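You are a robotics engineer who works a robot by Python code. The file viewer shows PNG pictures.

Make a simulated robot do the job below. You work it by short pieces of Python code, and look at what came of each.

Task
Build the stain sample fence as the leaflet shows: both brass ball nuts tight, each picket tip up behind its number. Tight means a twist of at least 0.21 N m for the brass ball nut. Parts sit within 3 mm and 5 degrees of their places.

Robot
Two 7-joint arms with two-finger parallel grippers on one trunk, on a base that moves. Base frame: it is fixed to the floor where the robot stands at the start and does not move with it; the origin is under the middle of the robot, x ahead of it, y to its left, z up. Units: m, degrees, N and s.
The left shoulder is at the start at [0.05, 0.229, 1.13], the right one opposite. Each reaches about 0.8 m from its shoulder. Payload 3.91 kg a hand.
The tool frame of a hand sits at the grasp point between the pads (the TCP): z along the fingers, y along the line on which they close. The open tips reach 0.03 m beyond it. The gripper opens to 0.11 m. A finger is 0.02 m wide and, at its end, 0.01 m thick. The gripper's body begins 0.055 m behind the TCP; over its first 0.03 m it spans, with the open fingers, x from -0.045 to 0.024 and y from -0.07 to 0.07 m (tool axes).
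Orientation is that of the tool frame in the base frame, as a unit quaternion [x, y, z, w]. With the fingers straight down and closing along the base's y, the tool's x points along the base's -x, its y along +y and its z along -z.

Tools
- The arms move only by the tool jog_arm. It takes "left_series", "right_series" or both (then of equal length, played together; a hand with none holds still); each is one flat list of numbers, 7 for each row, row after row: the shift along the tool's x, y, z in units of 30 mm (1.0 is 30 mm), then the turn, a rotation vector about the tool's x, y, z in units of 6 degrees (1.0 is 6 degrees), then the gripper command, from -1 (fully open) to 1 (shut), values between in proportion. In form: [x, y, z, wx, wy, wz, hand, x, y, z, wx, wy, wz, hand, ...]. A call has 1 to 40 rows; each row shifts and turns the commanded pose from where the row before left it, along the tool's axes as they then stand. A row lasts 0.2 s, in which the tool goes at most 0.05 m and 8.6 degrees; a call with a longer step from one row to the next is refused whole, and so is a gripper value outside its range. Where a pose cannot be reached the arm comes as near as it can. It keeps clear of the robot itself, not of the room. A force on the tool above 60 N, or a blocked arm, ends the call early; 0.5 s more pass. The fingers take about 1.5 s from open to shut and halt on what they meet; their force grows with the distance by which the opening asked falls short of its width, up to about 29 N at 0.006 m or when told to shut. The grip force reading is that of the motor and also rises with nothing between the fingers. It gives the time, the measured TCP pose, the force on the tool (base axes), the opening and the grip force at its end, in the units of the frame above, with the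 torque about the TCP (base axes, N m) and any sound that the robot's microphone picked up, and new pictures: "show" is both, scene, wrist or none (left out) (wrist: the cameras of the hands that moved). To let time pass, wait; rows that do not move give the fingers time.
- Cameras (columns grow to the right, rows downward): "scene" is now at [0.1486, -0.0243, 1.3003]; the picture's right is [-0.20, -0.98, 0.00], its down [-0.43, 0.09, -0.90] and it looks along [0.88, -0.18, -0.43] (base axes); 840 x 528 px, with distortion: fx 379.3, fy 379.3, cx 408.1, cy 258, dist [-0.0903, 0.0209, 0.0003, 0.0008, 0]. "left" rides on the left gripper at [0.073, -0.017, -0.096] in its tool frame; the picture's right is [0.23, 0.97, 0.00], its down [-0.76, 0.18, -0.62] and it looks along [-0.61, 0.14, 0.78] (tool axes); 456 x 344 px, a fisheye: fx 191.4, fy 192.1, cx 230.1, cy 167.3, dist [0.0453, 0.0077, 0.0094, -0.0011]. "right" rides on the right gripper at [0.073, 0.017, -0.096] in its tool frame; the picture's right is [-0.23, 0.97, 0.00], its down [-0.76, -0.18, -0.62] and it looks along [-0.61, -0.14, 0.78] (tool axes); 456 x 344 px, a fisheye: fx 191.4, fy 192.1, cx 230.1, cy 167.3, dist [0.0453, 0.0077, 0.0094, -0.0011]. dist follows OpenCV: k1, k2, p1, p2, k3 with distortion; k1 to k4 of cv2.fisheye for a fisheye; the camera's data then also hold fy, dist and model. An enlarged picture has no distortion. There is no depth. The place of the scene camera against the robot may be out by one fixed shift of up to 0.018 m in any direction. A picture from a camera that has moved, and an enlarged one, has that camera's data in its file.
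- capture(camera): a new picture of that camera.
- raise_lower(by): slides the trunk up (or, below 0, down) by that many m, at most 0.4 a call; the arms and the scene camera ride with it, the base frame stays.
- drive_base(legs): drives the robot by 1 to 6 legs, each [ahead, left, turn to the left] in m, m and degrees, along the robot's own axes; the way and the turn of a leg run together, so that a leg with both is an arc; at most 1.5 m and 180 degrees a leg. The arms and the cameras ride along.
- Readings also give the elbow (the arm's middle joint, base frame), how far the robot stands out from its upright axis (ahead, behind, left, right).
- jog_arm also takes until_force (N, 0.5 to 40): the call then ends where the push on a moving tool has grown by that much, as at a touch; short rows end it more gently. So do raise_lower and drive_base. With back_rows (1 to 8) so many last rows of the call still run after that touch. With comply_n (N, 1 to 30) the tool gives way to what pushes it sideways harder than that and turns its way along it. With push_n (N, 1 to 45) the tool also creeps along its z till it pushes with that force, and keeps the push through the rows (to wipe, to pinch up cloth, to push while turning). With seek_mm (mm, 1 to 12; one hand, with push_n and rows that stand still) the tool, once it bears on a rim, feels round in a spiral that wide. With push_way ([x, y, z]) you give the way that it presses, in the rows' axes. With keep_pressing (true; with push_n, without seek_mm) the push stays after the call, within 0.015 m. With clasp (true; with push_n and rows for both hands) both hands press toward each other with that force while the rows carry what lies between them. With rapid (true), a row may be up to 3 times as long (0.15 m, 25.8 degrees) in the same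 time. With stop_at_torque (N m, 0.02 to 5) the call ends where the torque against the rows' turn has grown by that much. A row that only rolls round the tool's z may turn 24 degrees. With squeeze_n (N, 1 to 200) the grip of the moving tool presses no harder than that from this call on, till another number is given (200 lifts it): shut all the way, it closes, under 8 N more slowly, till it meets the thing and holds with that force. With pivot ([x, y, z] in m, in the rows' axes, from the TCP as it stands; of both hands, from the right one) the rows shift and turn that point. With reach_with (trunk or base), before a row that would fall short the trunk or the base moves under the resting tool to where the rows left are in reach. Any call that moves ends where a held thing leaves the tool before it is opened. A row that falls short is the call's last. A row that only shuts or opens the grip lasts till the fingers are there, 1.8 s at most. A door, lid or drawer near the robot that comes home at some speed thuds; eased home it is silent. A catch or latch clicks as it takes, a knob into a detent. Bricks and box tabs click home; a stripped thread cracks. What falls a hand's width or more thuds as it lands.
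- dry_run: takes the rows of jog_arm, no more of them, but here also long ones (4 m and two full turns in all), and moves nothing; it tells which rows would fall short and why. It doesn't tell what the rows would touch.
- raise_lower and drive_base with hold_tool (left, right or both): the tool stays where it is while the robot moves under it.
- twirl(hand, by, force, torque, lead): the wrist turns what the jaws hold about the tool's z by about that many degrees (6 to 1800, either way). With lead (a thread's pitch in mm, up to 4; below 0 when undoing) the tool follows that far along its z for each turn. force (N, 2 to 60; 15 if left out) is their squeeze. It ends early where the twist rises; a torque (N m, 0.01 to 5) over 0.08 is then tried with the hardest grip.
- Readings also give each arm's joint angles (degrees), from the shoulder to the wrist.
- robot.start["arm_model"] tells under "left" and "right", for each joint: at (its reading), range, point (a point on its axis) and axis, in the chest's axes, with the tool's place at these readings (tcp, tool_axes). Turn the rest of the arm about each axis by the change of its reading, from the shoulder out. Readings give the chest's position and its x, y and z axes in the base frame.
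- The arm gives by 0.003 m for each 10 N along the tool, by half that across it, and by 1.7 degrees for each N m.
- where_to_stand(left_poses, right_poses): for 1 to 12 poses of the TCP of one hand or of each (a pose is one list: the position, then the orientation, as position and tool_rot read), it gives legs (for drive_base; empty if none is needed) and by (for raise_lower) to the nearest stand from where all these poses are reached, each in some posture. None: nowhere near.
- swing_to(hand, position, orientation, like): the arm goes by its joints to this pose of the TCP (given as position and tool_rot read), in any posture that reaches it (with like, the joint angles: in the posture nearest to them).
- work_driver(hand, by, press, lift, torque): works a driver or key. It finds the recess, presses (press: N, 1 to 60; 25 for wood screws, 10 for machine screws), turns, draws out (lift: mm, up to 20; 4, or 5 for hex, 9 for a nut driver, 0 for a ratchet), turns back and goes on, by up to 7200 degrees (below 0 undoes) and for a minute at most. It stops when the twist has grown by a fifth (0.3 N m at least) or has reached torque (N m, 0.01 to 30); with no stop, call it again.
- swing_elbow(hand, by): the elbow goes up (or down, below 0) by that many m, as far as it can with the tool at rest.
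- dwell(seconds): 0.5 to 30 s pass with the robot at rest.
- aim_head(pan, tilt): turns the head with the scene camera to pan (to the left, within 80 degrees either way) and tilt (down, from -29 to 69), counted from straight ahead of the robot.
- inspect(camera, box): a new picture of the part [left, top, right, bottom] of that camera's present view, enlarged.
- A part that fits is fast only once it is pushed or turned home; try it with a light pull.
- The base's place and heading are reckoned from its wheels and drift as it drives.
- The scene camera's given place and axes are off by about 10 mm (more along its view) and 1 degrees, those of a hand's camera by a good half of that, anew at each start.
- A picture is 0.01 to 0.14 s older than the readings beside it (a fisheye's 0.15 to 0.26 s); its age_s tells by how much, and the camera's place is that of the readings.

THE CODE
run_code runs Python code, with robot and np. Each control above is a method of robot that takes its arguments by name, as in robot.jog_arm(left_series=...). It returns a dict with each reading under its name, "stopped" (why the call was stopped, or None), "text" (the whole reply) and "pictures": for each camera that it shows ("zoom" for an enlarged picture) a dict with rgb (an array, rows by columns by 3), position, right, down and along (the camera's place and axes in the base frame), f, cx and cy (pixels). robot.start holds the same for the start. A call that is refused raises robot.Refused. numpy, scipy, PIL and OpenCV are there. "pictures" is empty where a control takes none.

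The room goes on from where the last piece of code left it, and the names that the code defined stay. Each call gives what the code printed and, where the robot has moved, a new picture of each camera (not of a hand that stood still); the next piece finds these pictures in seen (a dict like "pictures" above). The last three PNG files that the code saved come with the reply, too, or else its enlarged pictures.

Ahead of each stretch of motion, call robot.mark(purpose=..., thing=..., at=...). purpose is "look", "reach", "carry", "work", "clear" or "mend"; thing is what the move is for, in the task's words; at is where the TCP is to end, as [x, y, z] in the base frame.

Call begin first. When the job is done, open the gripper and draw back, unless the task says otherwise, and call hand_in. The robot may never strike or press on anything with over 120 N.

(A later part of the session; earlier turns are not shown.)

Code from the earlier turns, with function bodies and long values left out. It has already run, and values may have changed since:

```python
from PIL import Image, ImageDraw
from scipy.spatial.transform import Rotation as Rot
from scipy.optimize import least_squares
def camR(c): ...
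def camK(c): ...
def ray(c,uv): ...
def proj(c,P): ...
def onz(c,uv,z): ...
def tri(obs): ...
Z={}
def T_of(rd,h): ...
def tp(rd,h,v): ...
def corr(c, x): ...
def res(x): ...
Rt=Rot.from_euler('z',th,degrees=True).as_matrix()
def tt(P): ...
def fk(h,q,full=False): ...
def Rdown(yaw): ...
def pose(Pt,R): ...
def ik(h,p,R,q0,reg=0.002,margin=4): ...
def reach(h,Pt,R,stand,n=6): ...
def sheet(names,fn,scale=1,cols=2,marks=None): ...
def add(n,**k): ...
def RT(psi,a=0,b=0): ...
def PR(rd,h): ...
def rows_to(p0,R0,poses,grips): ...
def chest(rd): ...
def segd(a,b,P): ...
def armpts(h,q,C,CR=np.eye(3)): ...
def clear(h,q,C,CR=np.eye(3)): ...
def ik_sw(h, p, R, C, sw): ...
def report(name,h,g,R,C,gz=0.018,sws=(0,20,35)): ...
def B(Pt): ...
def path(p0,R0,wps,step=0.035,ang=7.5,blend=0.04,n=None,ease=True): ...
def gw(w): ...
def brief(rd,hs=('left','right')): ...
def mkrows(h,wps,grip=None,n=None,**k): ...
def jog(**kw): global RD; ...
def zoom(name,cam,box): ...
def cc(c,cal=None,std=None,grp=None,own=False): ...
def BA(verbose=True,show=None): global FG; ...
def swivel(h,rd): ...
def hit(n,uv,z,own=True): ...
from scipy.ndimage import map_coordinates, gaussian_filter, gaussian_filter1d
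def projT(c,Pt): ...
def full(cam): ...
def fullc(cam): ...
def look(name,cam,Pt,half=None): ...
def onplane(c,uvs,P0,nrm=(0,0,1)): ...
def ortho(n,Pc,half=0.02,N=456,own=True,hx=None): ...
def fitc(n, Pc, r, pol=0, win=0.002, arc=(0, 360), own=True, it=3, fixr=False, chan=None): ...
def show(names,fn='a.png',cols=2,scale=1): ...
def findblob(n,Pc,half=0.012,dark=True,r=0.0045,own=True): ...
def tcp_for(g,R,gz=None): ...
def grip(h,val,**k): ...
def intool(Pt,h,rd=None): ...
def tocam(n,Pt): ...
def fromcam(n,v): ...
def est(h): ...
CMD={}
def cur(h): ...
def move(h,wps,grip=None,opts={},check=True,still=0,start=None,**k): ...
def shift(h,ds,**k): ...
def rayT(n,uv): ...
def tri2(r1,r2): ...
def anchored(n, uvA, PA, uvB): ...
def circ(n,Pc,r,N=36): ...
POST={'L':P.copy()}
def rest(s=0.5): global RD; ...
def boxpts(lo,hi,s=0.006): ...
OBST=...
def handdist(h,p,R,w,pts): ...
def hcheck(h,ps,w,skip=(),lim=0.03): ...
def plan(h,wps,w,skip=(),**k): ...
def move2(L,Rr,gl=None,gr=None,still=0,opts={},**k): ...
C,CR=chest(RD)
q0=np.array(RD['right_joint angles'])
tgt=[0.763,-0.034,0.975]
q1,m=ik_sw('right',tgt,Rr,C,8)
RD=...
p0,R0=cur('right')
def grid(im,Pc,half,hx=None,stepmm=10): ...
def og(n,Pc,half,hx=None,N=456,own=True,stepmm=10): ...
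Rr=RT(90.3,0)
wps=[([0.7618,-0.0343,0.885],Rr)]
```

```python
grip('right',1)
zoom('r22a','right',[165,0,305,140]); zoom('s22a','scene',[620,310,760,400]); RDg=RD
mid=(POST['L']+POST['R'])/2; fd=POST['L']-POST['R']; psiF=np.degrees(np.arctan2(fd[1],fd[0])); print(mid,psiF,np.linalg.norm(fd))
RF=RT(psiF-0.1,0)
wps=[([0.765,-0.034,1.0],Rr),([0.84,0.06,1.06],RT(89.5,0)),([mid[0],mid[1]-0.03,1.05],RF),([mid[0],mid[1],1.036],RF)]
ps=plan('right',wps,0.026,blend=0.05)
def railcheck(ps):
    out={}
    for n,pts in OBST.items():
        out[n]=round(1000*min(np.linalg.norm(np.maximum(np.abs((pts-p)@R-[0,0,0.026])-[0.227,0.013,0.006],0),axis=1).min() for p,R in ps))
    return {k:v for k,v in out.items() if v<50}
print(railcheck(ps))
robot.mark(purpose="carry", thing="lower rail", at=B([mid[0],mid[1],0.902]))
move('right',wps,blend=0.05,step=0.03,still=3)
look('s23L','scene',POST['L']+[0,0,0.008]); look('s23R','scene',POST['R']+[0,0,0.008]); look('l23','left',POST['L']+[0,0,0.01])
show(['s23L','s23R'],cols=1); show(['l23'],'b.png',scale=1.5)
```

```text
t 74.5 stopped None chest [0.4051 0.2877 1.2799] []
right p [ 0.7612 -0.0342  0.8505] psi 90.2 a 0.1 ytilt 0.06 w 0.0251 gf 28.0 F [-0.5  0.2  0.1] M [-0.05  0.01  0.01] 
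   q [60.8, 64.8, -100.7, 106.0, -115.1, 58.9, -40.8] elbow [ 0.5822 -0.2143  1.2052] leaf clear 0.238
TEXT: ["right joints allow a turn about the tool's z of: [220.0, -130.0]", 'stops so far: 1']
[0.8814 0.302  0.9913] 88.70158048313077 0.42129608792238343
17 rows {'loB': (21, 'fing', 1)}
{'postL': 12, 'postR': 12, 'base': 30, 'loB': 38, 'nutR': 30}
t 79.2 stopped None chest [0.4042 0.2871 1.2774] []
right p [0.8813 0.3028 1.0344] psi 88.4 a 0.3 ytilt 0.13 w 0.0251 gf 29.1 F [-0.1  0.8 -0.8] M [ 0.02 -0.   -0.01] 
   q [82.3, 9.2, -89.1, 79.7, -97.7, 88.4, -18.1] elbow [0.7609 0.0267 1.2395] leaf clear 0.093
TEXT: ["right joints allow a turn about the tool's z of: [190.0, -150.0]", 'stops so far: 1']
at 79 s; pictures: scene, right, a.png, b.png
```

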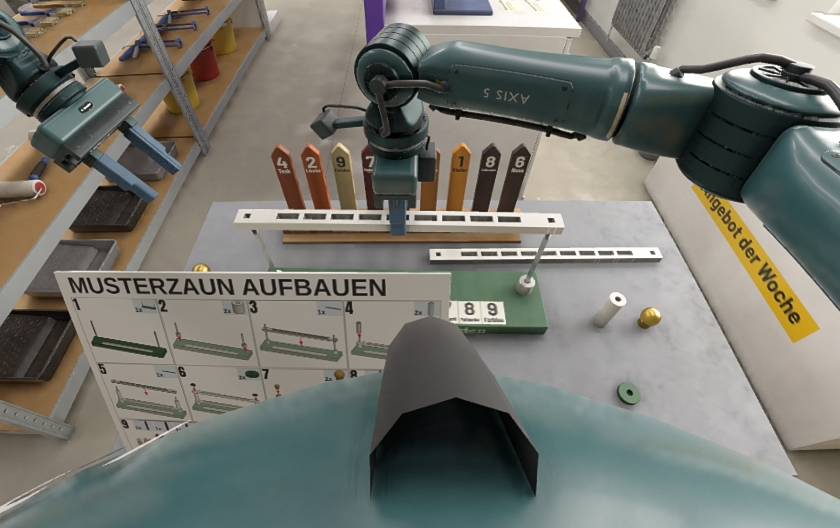

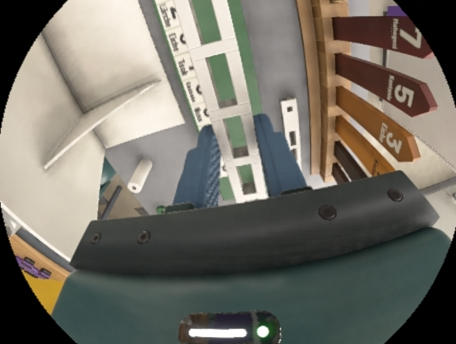

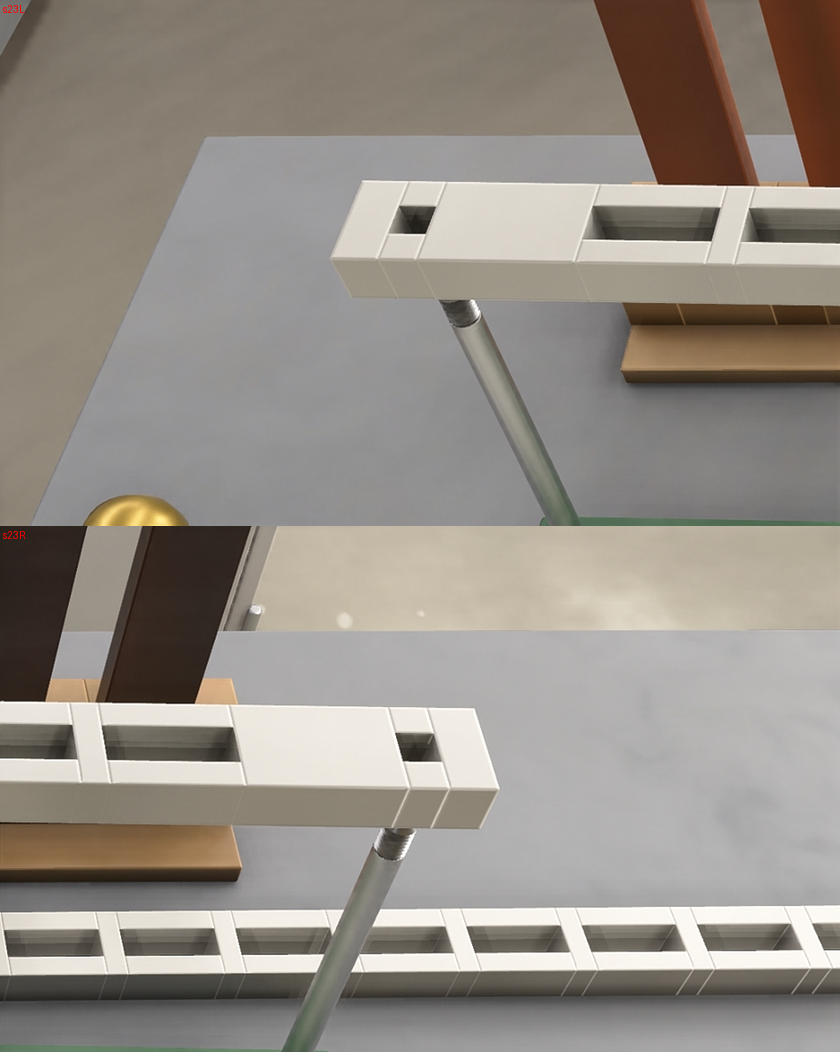

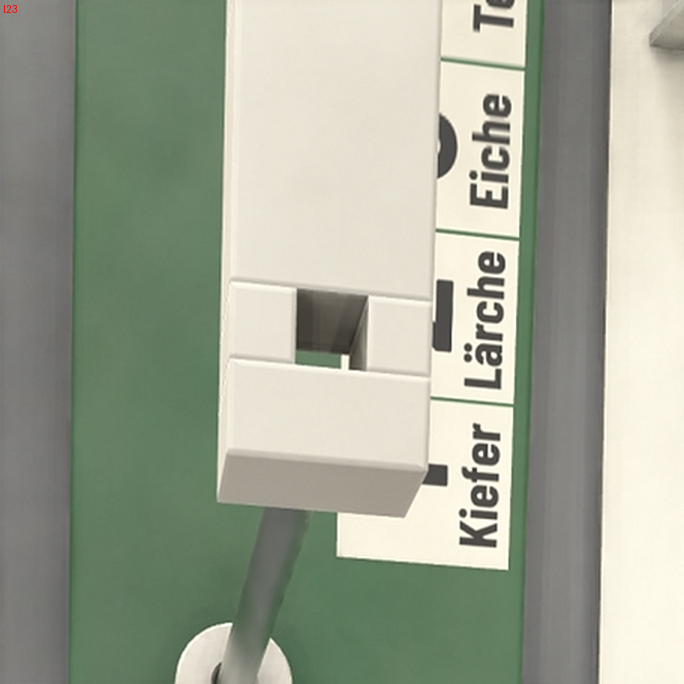

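```python
_g={}
def gray(n):
    if n not in _g or _g[n][0] is not Z[n]['rgb']: _g[n]=(Z[n]['rgb'],gaussian_filter(Z[n]['rgb'].astype(float),(0.6,0.6,0)))
    return _g[n][1]
def edgepts(n,a,b,win,N=14,pol=0):
    im=gray(n); a=np.array(a); b=np.array(b); t=(b-a)/np.linalg.norm(b-a); nr=np.array([-t[1],t[0]]); s=np.arange(-win-2,win+2.01,0.25); out=[]
    for u in np.linspace(0,1,N):
        p=a+(b-a)*u
        if not(3<p[0]<im.shape[1]-4 and 3<p[1]<im.shape[0]-4): continue
        I=0
        for k in(-1.5,0,1.5):
            q=p+k*t+np.outer(s,nr); I=I+np.stack([map_coordinates(im[...,c],[q[:,1],q[:,0]],order=1,mode='nearest') for c in range(3)],-1)/3
        g=gaussian_filter1d(I,2,axis=0,order=1); m=np.linalg.norm(g,axis=1) if pol==0 else g.sum(1)*pol; m=m*np.exp(-0.25*(s/win)**2); j=m[8:-8].argmax()+8
        if m[j]>0.6: out.append(p+s[j]*nr)
    return np.array(out).reshape(-1,2)
def fitedges(segfun,x0,prior,wins=(7,4,2.5),draw=True):
    x=np.array(x0,float); x00=x.copy()
    for w in wins:
        S=segfun(x); E=[edgepts(n,a,b,w) for n,a,b in S]
        def f(x):
            out=[]
            for (n,a,b),e in zip(segfun(x),E):
                if len(e): t=(b-a)/np.linalg.norm(b-a); out.append((e-a)@np.array([-t[1],t[0]])/1.0)
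            return np.concatenate(out+[(x-x00)/prior])
        o=least_squares(f,x,x_scale=0.001,loss='cauchy',f_scale=1.0); x=o.x
    if draw:
        for n in {s[0] for s in S}: Z[n]['ov']=[]
        for (n,a,b) in segfun(x): Z[n]['ov'].append(np.linspace(a,b,6))
    print('edge pts',len(o.fun)-len(x),'median px',np.median(np.abs(o.fun[:-len(x)])).round(2))
    return x
def postsegs(n,c,xy,z0,z1,r=0.004):
    v=np.array(xy)-tt(c['position'])[:2]; v/=np.linalg.norm(v); l=np.array([-v[1],v[0]])*r; out=[]
    for sg in(1,-1):
        uv=projT(c,[[*(xy+sg*l),z0],[*(xy+sg*l),z1]]); out.append((n,uv[0],uv[1]))
    return out
def endsegs(n,c,H,yaw,sg,edges,hh=0.0046):
    # H: top centre of the end hole; u points outward along the rail, v away from the robot
    u=sg*np.array([np.cos(yaw),np.sin(yaw),0]); v=np.array([np.sin(yaw),-np.cos(yaw),0]); P=lambda a,b,z=0: H+a*u+b*v+[0,0,z]; e=0.016; w=0.013; k=0.7*hh
    D={'h':[(P(-k,hh),P(k,hh)),(P(-k,-hh),P(k,-hh)),(P(hh,-k),P(hh,k)),(P(-hh,-k),P(-hh,k))],'back':[(P(-0.035,w),P(e-.002,w))],'front':[(P(-0.035,-w),P(e-.002,-w))],'end':[(P(e,-0.011),P(e,0.011))]}
    return [(n,*projT(c,[a,b])) for k_ in edges for a,b in D[k_]]
def endfit(n,H0,post0,sg,z0,z1,edges=('h',),yaw=None):
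    c=cc(n,own=True); yaw=np.radians(psiF) if yaw is None else yaw
    x=fitedges(lambda x:endsegs(n,c,np.r_[x[:2],H0[2]],yaw,sg,edges,x[4])+postsegs(n,c,x[2:4],z0,z1,x[5]),np.r_[H0[:2],post0[:2],0.0046,0.004],np.array([.01,.01,.003,.003,.001,.001]))
    v=x[2:4]-tt(c['position'])[:2]; v/=np.linalg.norm(v); l=np.array([-v[1],v[0]])
    return dict(H=np.r_[x[:2],H0[2]],post=x[2:4],l=l,lat=(x[:2]-x[2:4])@l,hh=x[4],r=x[5],cam=tt(c['position']))
zr=1.016
HL=hit('s23L',(412,220),zr); HR=hit('s23R',(419,747-526),zr); HLl=hit('l23',(332/1.5,329.5/1.5),zr); print(HL,HR,HLl,np.linalg.norm(HL-HR))
pl=hit('s23L',(467,316),0.980); pr=hit('s23R',(390,849-526),0.980); print(pl,pr)
fL=endfit('s23L',HL,pl,1,0.93,0.975); fR=endfit('s23R',HR,pr,-1,0.93,0.975); fl=endfit('l23',HLl,hit('l23',(244/1.5,668/1.5),0.869),1,0.885,0.955)
for f in(fL,fR,fl): print(f)
show(['s23L','s23R'],cols=1); show(['l23'],'b.png',scale=1.5)
```

```text
[0.8849 0.511  1.016 ] [0.8762 0.0942 1.016 ] [0.8892 0.5146 1.016 ] 0.41684785583633416
[0.8862 0.5096 0.98  ] [0.8757 0.0904 0.98  ]
edge pts 84 median px 0.02
edge pts 84 median px 0.01
edge pts 81 median px 0.06
{'H': array([0.8851, 0.511 , 1.016 ]), 'post': array([0.886, 0.51 ]), 'l': array([-0.5161,  0.8565]), 'lat': np.float64(0.0013035948018726036), 'hh': np.float64(0.0045164239290359735), 'r': np.float64(0.00394818809658611), 'cam': array([0.5261, 0.2932, 1.3886])}
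{'H': array([0.8763, 0.0945, 1.016 ]), 'post': array([0.8758, 0.0906]), 'l': array([0.5015, 0.8652]), 'lat': np.float64(0.0036366461121356227), 'hh': np.float64(0.004573701446998158), 'r': np.float64(0.003977017415542239), 'cam': array([0.5261, 0.2932, 1.3886])}
{'H': array([0.8893, 0.5146, 1.016 ]), 'post': array([0.8858, 0.5064]), 'l': array([ 0.9573, -0.2892]), 'lat': np.float64(0.0009899651519301687), 'hh': np.float64(0.004510441525567632), 'r': np.float64(0.00397480876728657), 'cam': array([0.9204, 0.6209, 1.209 ])}
at 79 s; pictures: a.png, b.png
```

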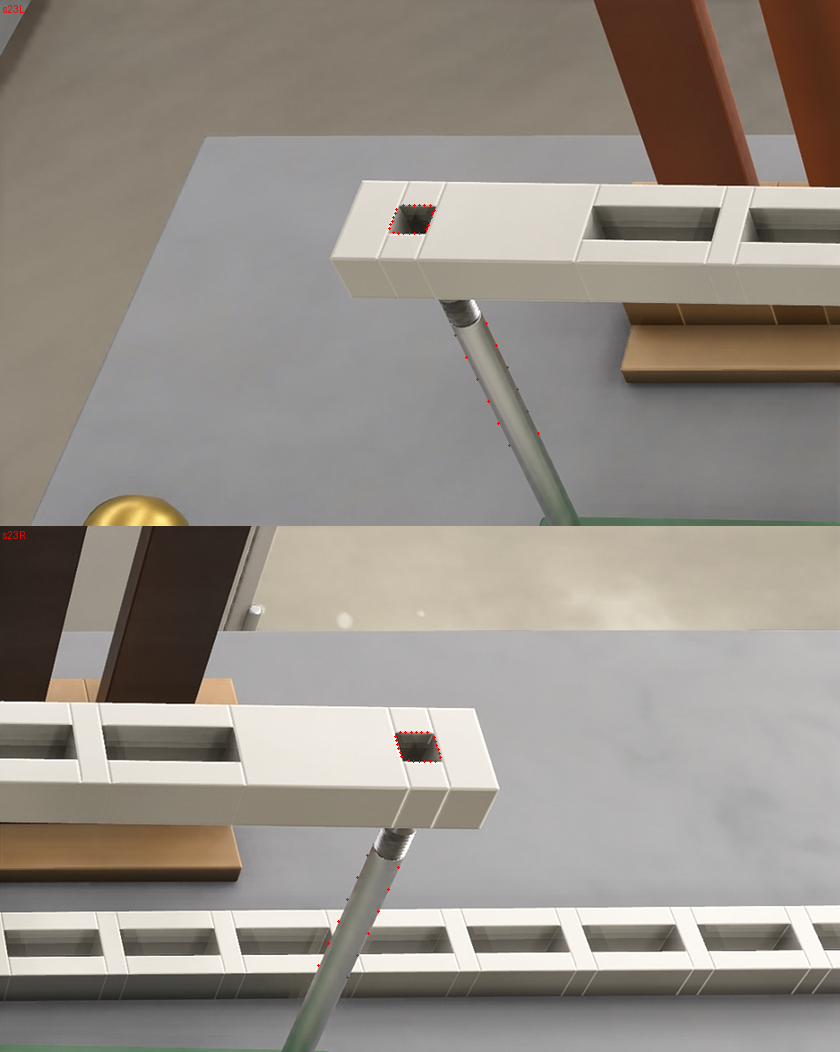

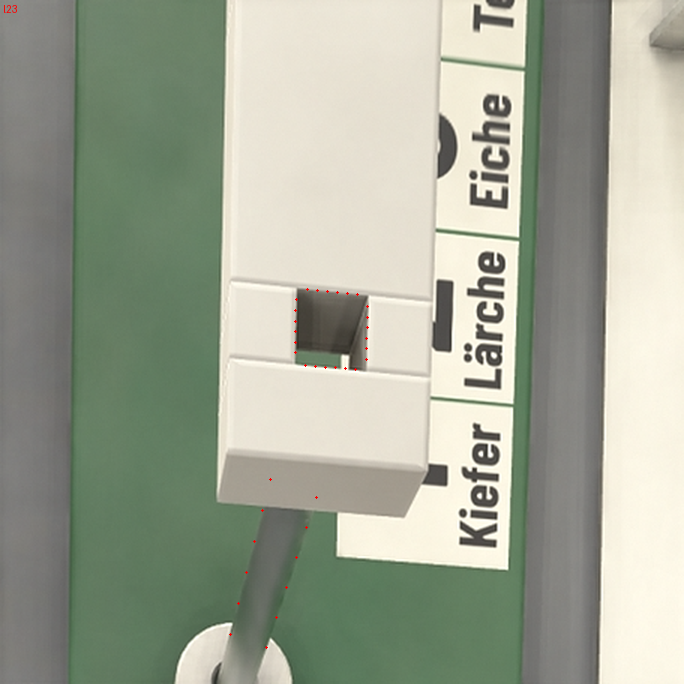

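```python
def railfix(eL,eR,dz,**k):
    p0,R0=cur('right'); m=(np.array(eL)+eR)/2; phi=(eL[0]-eR[0])/0.42
    return move('right',[(p0+[-m[0],-m[1],dz],Rot.from_rotvec([0,0,phi]).as_matrix()@R0)],start=(p0,R0),**k)
def railmeas(zr,tag,zl=(0.885,0.945),zs=(0.93,0.972),guess=None):
    sL,sR,lL='s%sL'%tag,'s%sR'%tag,'l%s'%tag
    look(sL,'scene',POST['L']+[0,0,0.008]); look(sR,'scene',POST['R']+[0,0,0.008]); look(lL,'left',POST['L']+[0,0,0.005])
    out=[]
    for n,P,sg,zz in((sL,POST['L'],1,zs),(sR,POST['R'],-1,zs),(lL,POST['L'],1,zl)):
        H=findblob(n,[P[0],P[1],zr],half=0.008); out.append(endfit(n,H,H[:2] if guess is None else guess[n[0]+('L' if sg>0 else 'R')],sg,*zz))
    fL,fR,fl=out
    eL=np.linalg.solve(np.array([fL['l'],fl['l']]),[fL['lat'],fl['lat']]); eR=np.array([(fR['lat']-fR['l'][1]*eL[1])/fR['l'][0],eL[1]])
    print('eL',eL*1000,'eR',eR*1000,'hh,r',[(round(f['hh']*1e3,2),round(f['r']*1e3,2)) for f in out]); print('H',fL['H'],fR['H'],np.linalg.norm(fL['H']-fR['H']))
    show([sL,sR],cols=1); show([lL],'b.png',scale=1.5); return eL,eR,out
railfix([0.00185,0.0026],[0.0029,0.0025],-0.005,still=3)
PG={'sL':fL['post'],'sR':fR['post'],'lL':fl['post']}
eL,eR,out=railmeas(1.0082,'24',guess=PG)
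print('level view',(out[0]['H'][:2]-pl[:2])*1000,(out[1]['H'][:2]-pr[:2])*1000,hit('s24L',(467,316),0.980))
```

```text
t 80.1 stopped None chest [0.4043 0.287  1.2774] []
right p [0.8796 0.2998 1.031 ] psi 88.5 a 0.3 ytilt -0.22 w 0.0251 gf 29.2 F [-0.8  0.1 -0.4] M [0.01 0.02 0.  ] 
   q [81.8, 9.6, -89.3, 79.9, -97.6, 88.2, -18.3] elbow [0.7621 0.0258 1.2337] leaf clear 0.091
TEXT: ["right joints allow a turn about the tool's z of: [190.0, -150.0]", 'stops so far: 1']
edge pts 84 median px 0.01
edge pts 84 median px 0.03
edge pts 84 median px 0.04
eL [-0.1398 -0.1966] eR [ 1.4312 -0.1966] hh,r [(np.float64(4.52), np.float64(3.95)), (np.float64(4.57), np.float64(3.97)), (np.float64(4.59), np.float64(3.97))]
H [0.8861 0.51   1.0082] [0.8772 0.0904 1.0082] 0.41975328485438584
level view [-0.0657  0.4246] [ 1.543 -0.001] [0.8862 0.5096 0.98  ]
at 80 s; pictures: scene, right, a.png, b.png
```

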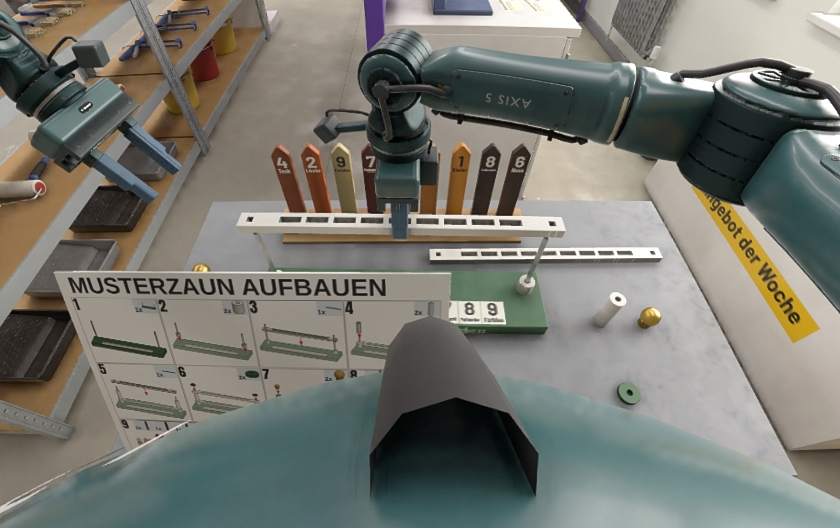

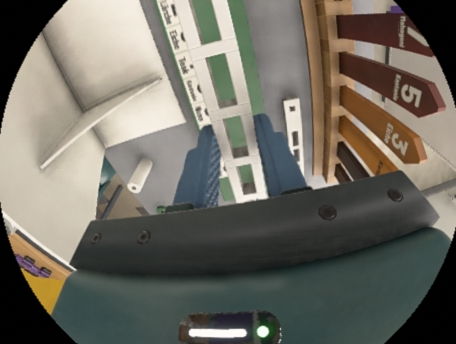

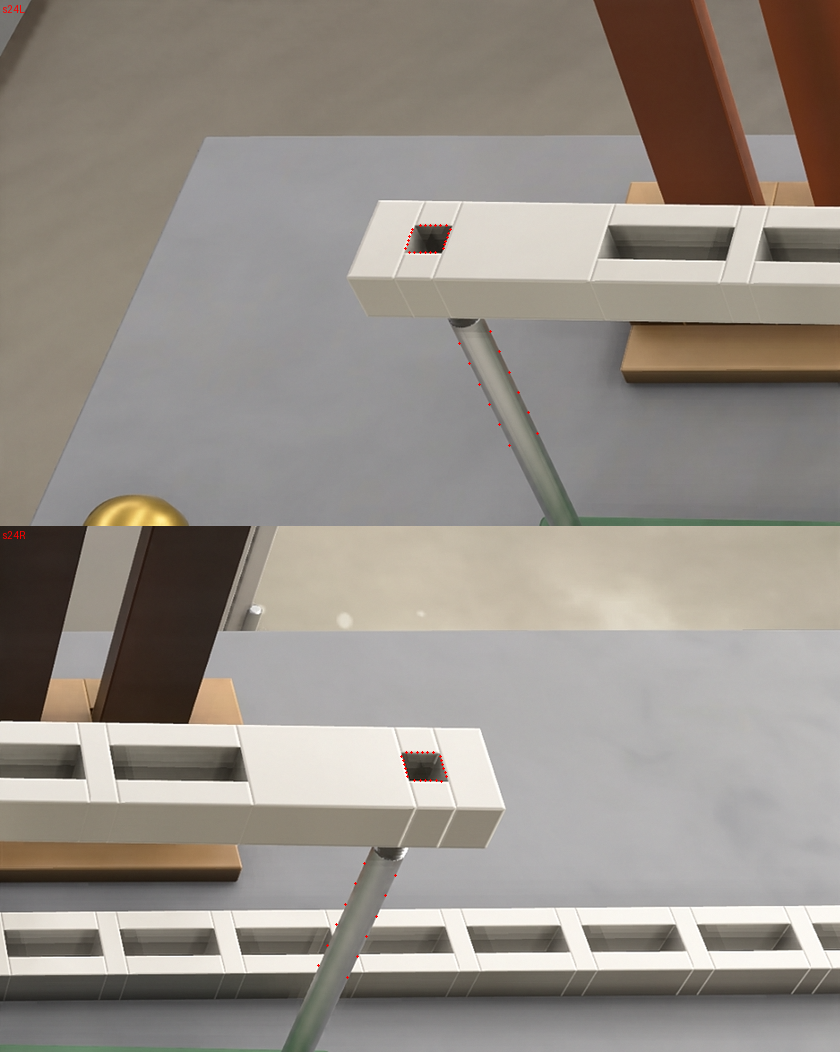

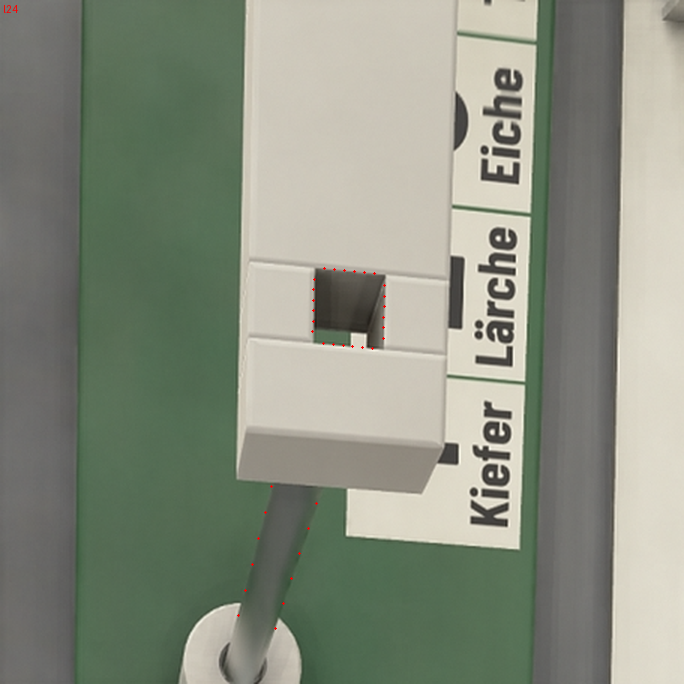

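```python
railfix(eL,eR+[0.0001,0],-0.001,still=3)
eL,eR,out=railmeas(1.0072,'25',guess=PG)
print('level view',(out[0]['H'][:2]-hit('s25L',(467,316),0.980)[:2])*1000,(out[1]['H'][:2]-hit('s25R',(390,323),0.980)[:2])*1000)
```

```text
t 81.0 stopped None chest [0.4043 0.287  1.2774] []
right p [0.8802 0.3002 1.0278] psi 88.0 a 0.5 ytilt -0.34 w 0.0251 gf 28.6 F [ 0.   0.2 -0.3] M [-0.01  0.01 -0.01] 
   q [81.7, 9.6, -89.4, 79.8, -97.7, 88.1, -17.8] elbow [0.761  0.0284 1.2367] leaf clear 0.091
TEXT: ["right joints allow a turn about the tool's z of: [190.0, -150.0]", 'stops so far: 1']
edge pts 84 median px 0.02
edge pts 84 median px 0.02
edge pts 84 median px 0.21
eL [2.3143 0.0534] eR [-0.6785  0.0534] hh,r [(np.float64(4.52), np.float64(3.94)), (np.float64(4.57), np.float64(3.97)), (np.float64(4.57), np.float64(3.98))]
H [0.8879 0.5099 1.0072] [0.8752 0.0906 1.0072] 0.4194575029851579
level view [1.6855 0.2573] [-0.5054  0.225 ]
at 81 s; pictures: scene, a.png, b.png
```

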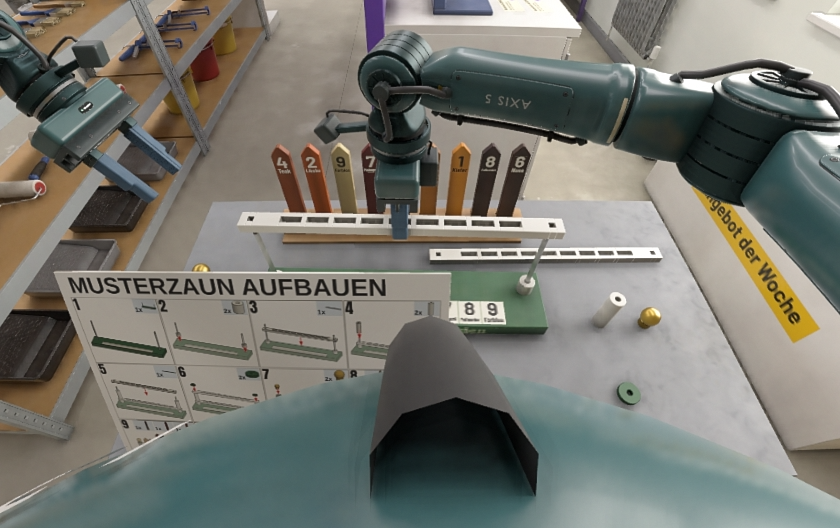

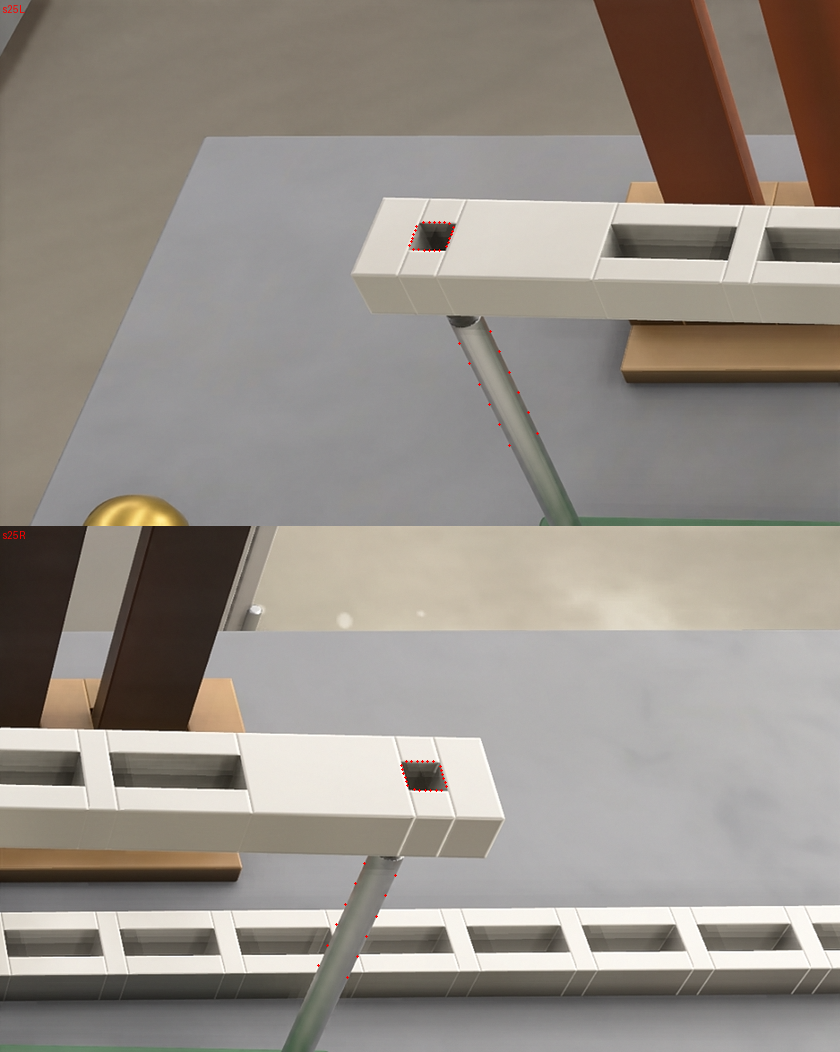

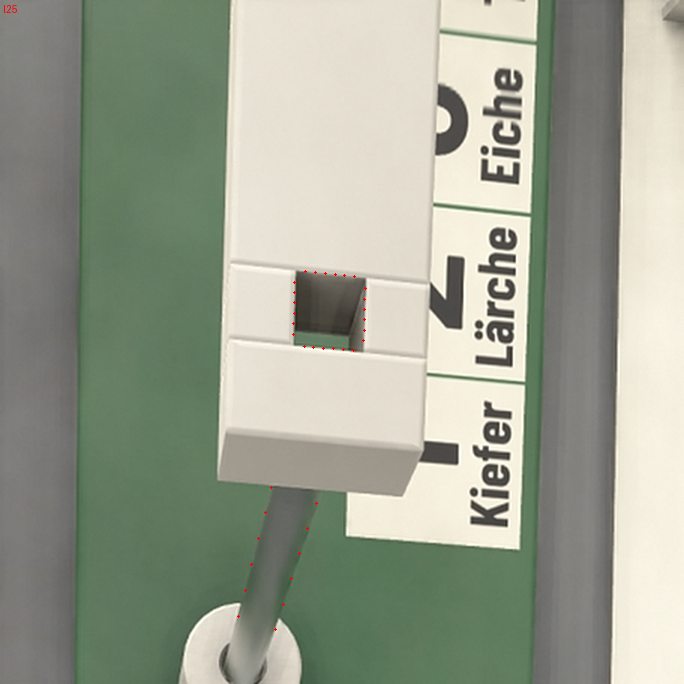

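```python
rest(1.0)
def lev(tag,out): print('level view',(out[0]['H'][:2]-hit('s%sL'%tag,(467,316),0.980)[:2])*1000,(out[1]['H'][:2]-hit('s%sR'%tag,(390,323),0.980)[:2])*1000)
eL,eR,out=railmeas(1.0072,'26',guess=PG); lev('26',out); brief(RD,['right'])
import os; os.remove('a.png'); os.remove('b.png')
```

```text
edge pts 84 median px 0.03
edge pts 84 median px 0.03
edge pts 84 median px 0.2
eL [ 2.0226 -0.0765] eR [-0.4322 -0.0765] hh,r [(np.float64(4.52), np.float64(3.95)), (np.float64(4.57), np.float64(3.97)), (np.float64(4.58), np.float64(3.97))]
H [0.8879 0.5099 1.0072] [0.8752 0.0906 1.0072] 0.4194987542079479
level view [1.6515 0.2849] [-0.4711  0.2092]
t 82.0 stopped None chest [0.4043 0.287  1.2774] []
right p [0.8802 0.3002 1.0278] psi 88.0 a 0.5 ytilt -0.34 w 0.0251 gf 28.6 F [ 0.1  0.4 -1.6] M [-0.02 -0.01 -0.02] 
   q [81.7, 9.6, -89.4, 79.8, -97.7, 88.1, -17.8] elbow [0.761  0.0284 1.2367] leaf clear 0.091
TEXT: ['stops so far: 1']
at 82 s; pictures: scene, 232_zoom.png, 233_zoom.png, 235_zoom.png
```

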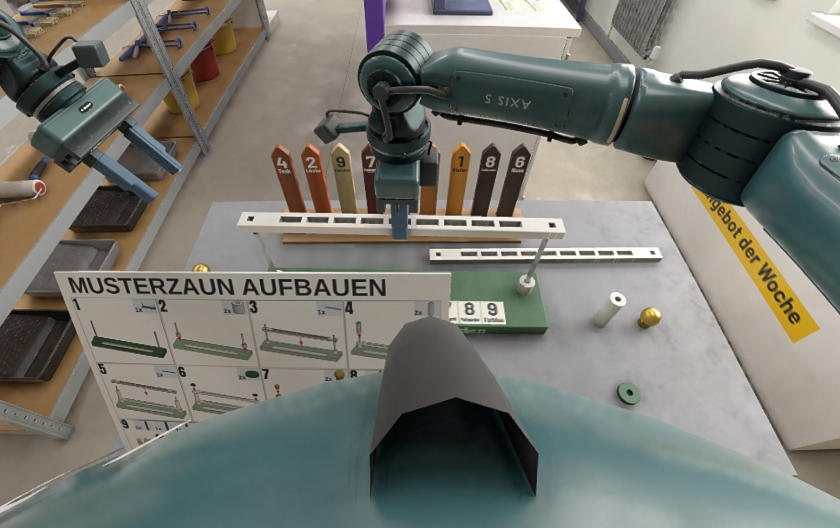

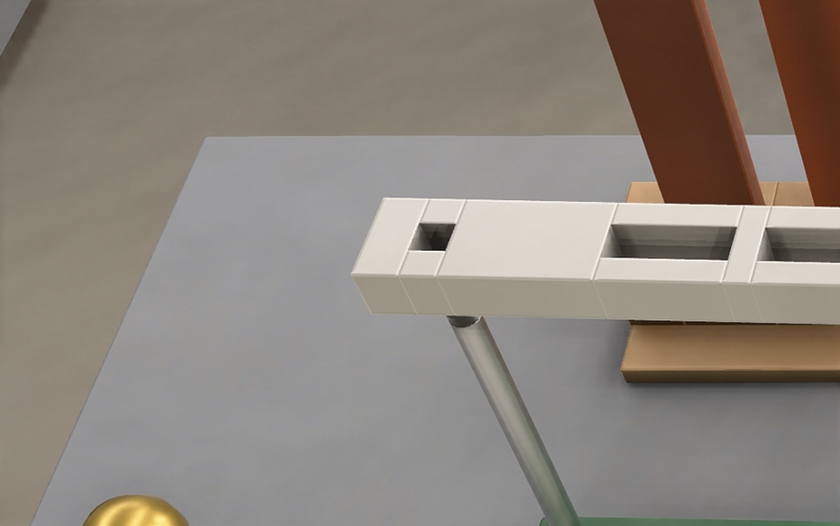

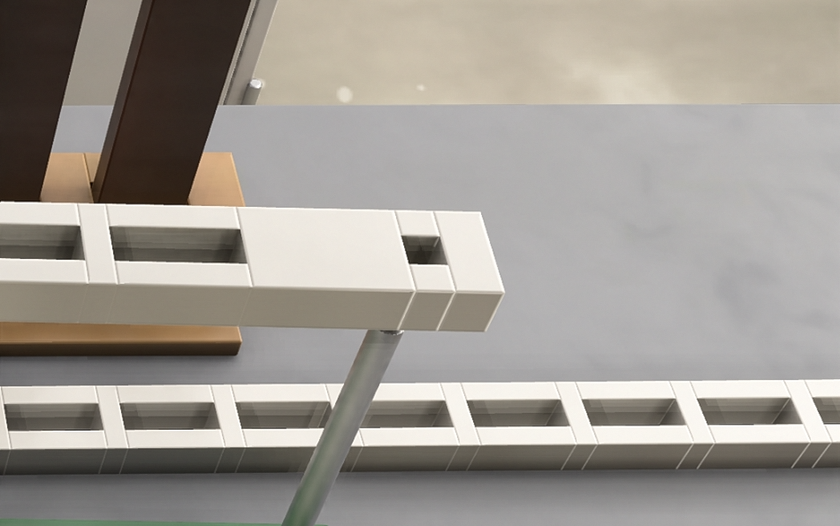

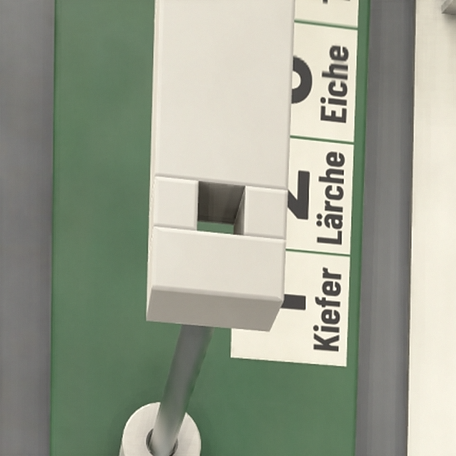

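```python
railfix([0.00075+0.0007,0],[0.00075-0.0007,0],0,still=3)
eL,eR,out=railmeas(1.0072,'27',guess=PG); lev('27',out)
show(['l27']); os.remove('b.png')
```

```text
t 82.9 stopped None chest [0.4043 0.287  1.2774] []
right p [0.8794 0.3007 1.0285] psi 88.0 a 0.5 ytilt -0.34 w 0.0251 gf 29.1 F [-0.5 -0.2 -1.1] M [ 0.    0.   -0.01] 
   q [81.6, 9.7, -89.4, 80.1, -97.8, 88.0, -17.6] elbow [0.761  0.0284 1.2367] leaf clear 0.090
TEXT: ["right joints allow a turn about the tool's z of: [190.0, -150.0]", 'stops so far: 1']
edge pts 84 median px 0.02
edge pts 84 median px 0.01
edge pts 84 median px 0.02
eL [ 0.8818 -0.1839] eR [-1.264  -0.1839] hh,r [(np.float64(4.52), np.float64(3.94)), (np.float64(4.58), np.float64(3.97)), (np.float64(4.57), np.float64(3.97))]
H [0.8866 0.5097 1.0072] [0.8739 0.0908 1.0072] 0.41914707902742243
level view [0.3799 0.0961] [-1.7705  0.3731]
at 83 s; pictures: scene, a.png
```

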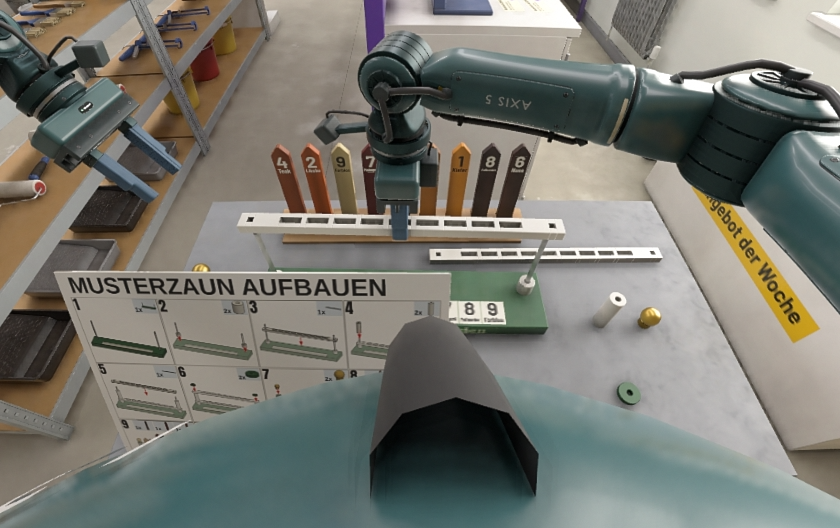

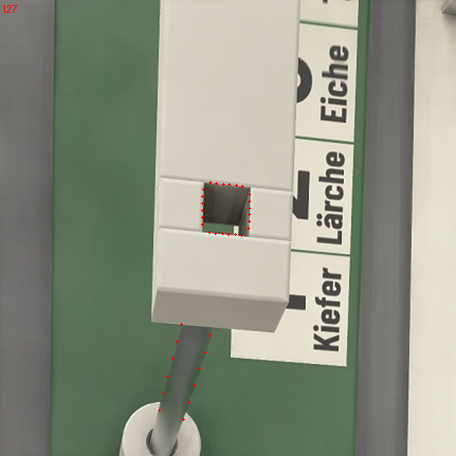

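```python
p0,R0=cur('right'); R1_=Rot.from_rotvec([0,0,np.radians(0.1)]).as_matrix()@R0
move('right',[(p0+[0.0003,0.0001,-0.001],R1_),(p0+[0.0003,0.0001,-0.009],R1_)],start=(p0,R0),step=0.002,opts=dict(until_force=3),still=3)
eL,eR,out=railmeas(0.9982,'28',guess=PG,zs=(0.92,0.96),zl=(0.885,0.935))
```

```text
t 85.1 stopped None chest [0.4043 0.287  1.2774] []
right p [0.8793 0.3001 1.0203] psi 88.4 a 0.4 ytilt -0.28 w 0.0251 gf 29.0 F [-0.8 -0.3 -1.6] M [-0.01 -0.01 -0.03] 
   q [80.9, 9.5, -89.9, 79.6, -98.3, 87.3, -18.3] elbow [0.7605 0.0256 1.2291] leaf clear 0.089
TEXT: ["right joints allow a turn about the tool's z of: [190.0, -150.0]", 'stops so far: 1']
edge pts 84 median px 0.02
edge pts 84 median px 0.01
edge pts 84 median px 0.02
eL [-0.5478  0.3924] eR [0.4528 0.3924] hh,r [(np.float64(4.52), np.float64(3.94)), (np.float64(4.6), np.float64(4.0)), (np.float64(4.58), np.float64(3.99))]
H [0.8859 0.5106 0.9982] [0.8769 0.0905 0.9982] 0.42021562374532134
at 85 s; pictures: scene, right, a.png, b.png
```

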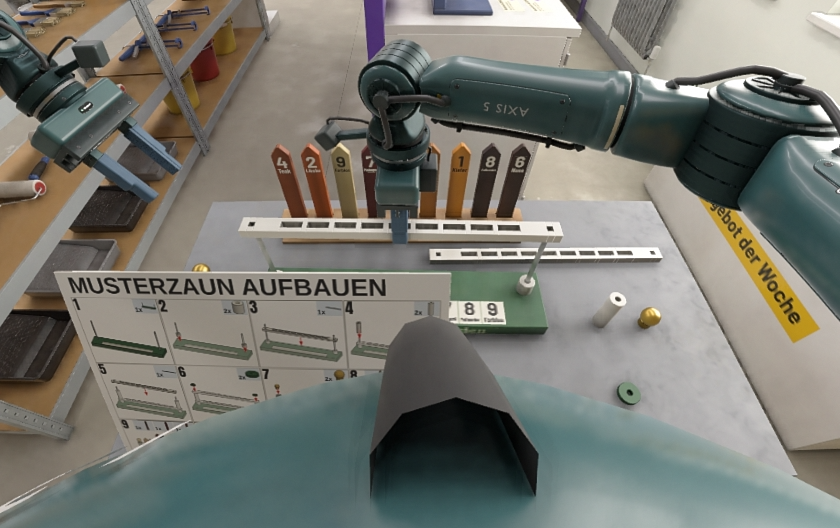

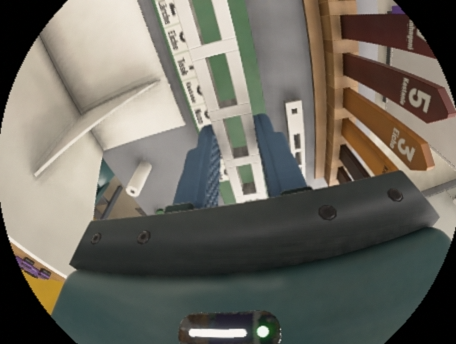

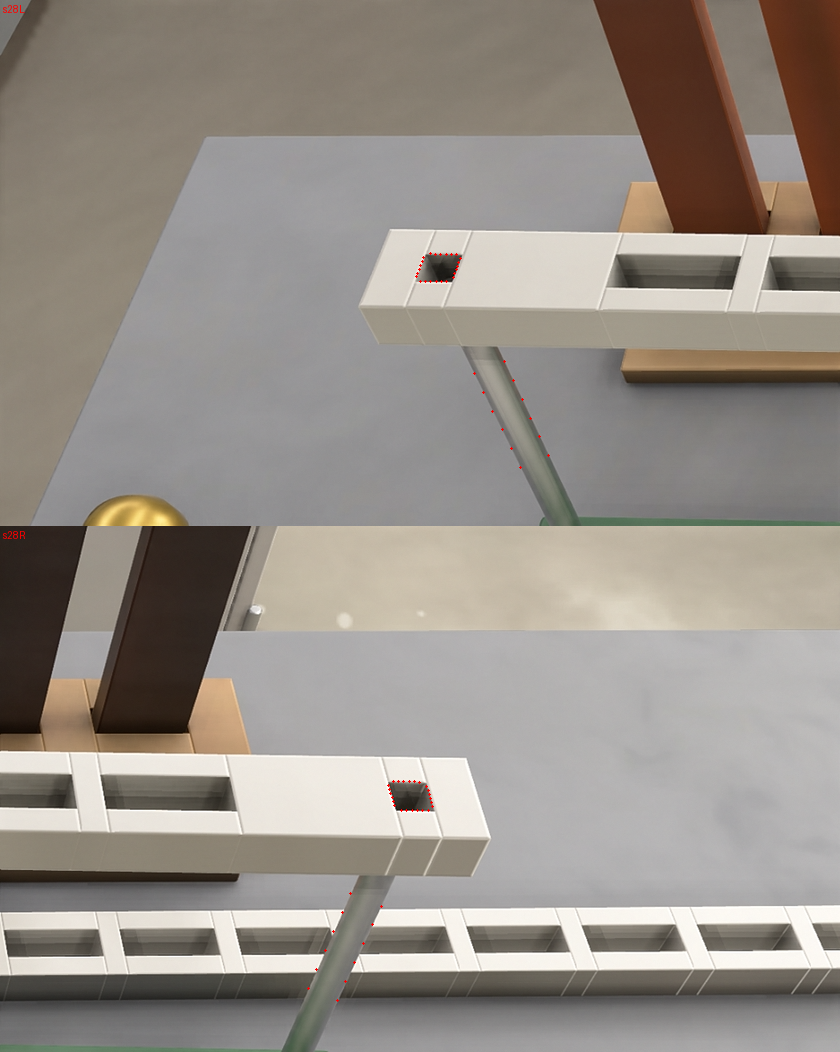

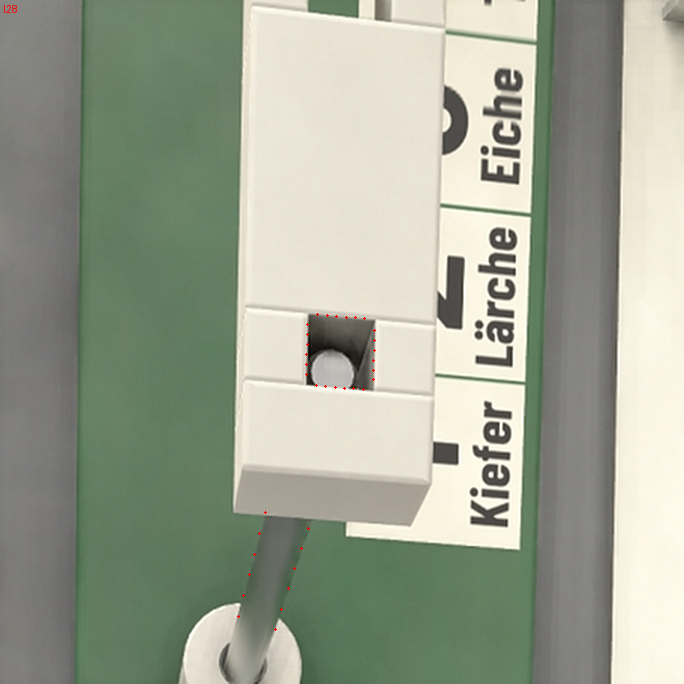

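```python
p0,R0=cur('right'); R1_=Rot.from_rotvec([0,0,np.radians(-0.08)]).as_matrix()@R0
move('right',[(p0+[0,-0.0004,-0.002],R1_),(p0+[0,-0.0004,-0.02],R1_)],start=(p0,R0),step=0.004,opts=dict(until_force=3),still=3)
look('s29L','scene',POST['L']); look('s29R','scene',POST['R'])
for n,P in(('s29L',POST['L']),('s29R',POST['R'])):
    circ(n,[P[0],P[1]-0.0015,0.978],0.0046)
show(['s29L','s29R'],cols=1)
```

```text
t 87.3 stopped None chest [0.4043 0.287  1.2774] []
right p [0.8794 0.3005 1.0006] psi 88.4 a 0.4 ytilt -0.28 w 0.0251 gf 29.1 F [-0.5  0.7 -0.8] M [-0.01 -0.01  0.  ] 
   q [79.2, 9.4, -91.1, 78.7, -99.7, 85.4, -18.8] elbow [0.7573 0.0264 1.2164] leaf clear 0.088
TEXT: ["right joints allow a turn about the tool's z of: [190.0, -150.0]", 'stops so far: 1']
at 87 s; pictures: scene, right, a.png
```

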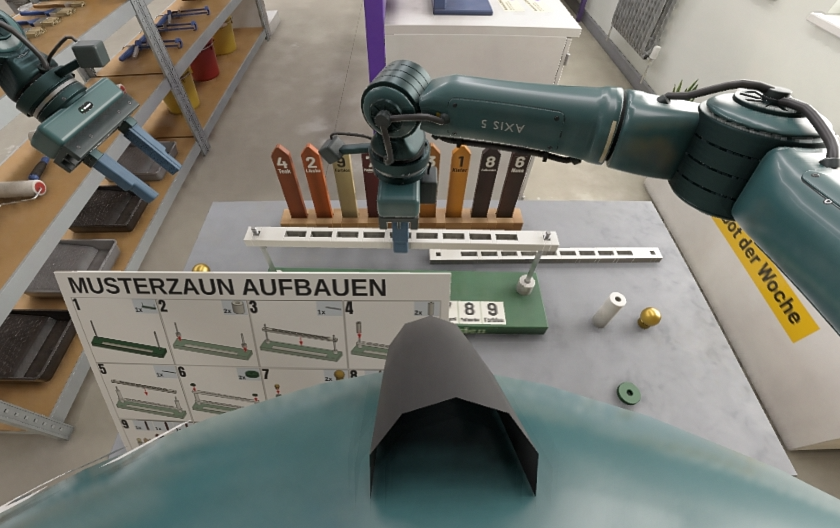

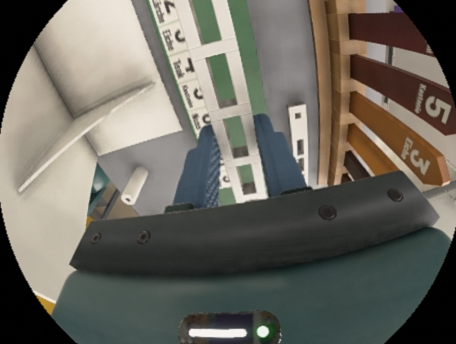

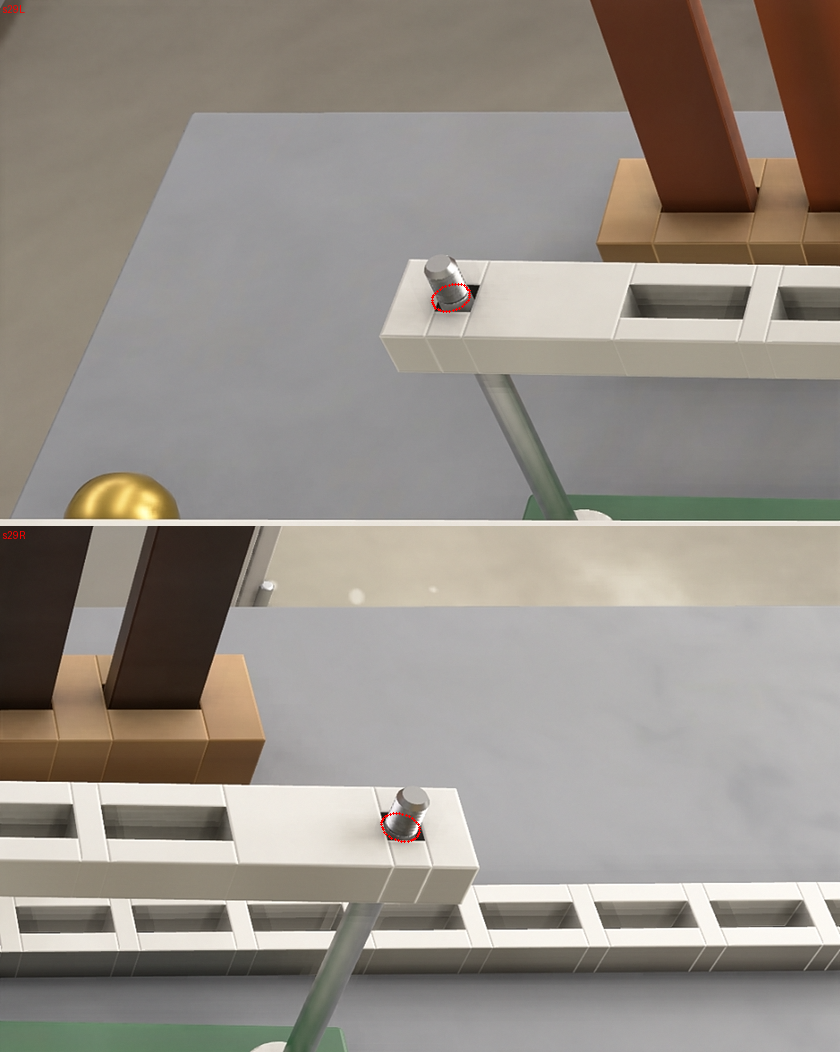

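```python
p0,R0=cur('right'); print(hcheck('right',[(p0+[0,0,-0.1],R0)],0.05,lim=0.06))
rd=shift('right',[[0,0,-0.088]],step=0.015,opts=dict(until_force=5),ease=False)
if not rd['stopped']: rd=shift('right',[[0,0,-0.015]],step=0.003,opts=dict(until_force=4),ease=False)
rest()
look('s30R','scene',[0.876,0.091,0.88]); look('l30','left',[0.886,0.512,0.88]); show(['s30R']); show(['l30'],'b.png')
```

```text
{'base': (25, 'fing', 0)}
t 91.2 stopped None chest [0.4044 0.2871 1.2774] []
right p [0.8781 0.2985 0.9116] psi 88.6 a 0.3 ytilt -0.19 w 0.0251 gf 28.9 F [2.6 0.2 0.7] M [-0.   -0.13  0.02] 
   q [71.4, 7.0, -95.9, 71.5, -105.3, 76.9, -21.4] elbow [0.7467 0.0396 1.1749] leaf clear 0.060
TEXT: ["right joints allow a turn about the tool's z of: [200.0, -150.0]", 'stops so far: 1']
t 92.7 stopped stopped in row 5 (right hand): the force on the tool changed by as much as was asked; the commanded pose now lies on the row's line, as far along as the tool got chest [0.404  0.287  1.2773] []
right p [0.8775 0.3007 0.9043] psi 88.7 a 0.3 ytilt -0.32 w 0.0251 gf 29.2 F [0.7 1.5 1.3] M [ 0.04 -0.06  0.05] 
   q [70.6, 6.6, -96.2, 70.3, -105.5, 76.1, -22.1] elbow [0.7459 0.0399 1.172 ] leaf clear 0.057
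TEXT: ["right joints allow a turn about the tool's z of: [200.0, -150.0]", 'stops so far: 1', "stopped in row 5 (right hand): the force on the tool changed by as much as was asked; the commanded pose now lies on the row's line, as far along as the tool got"]
at 93 s; pictures: scene, right, a.png, b.png
```

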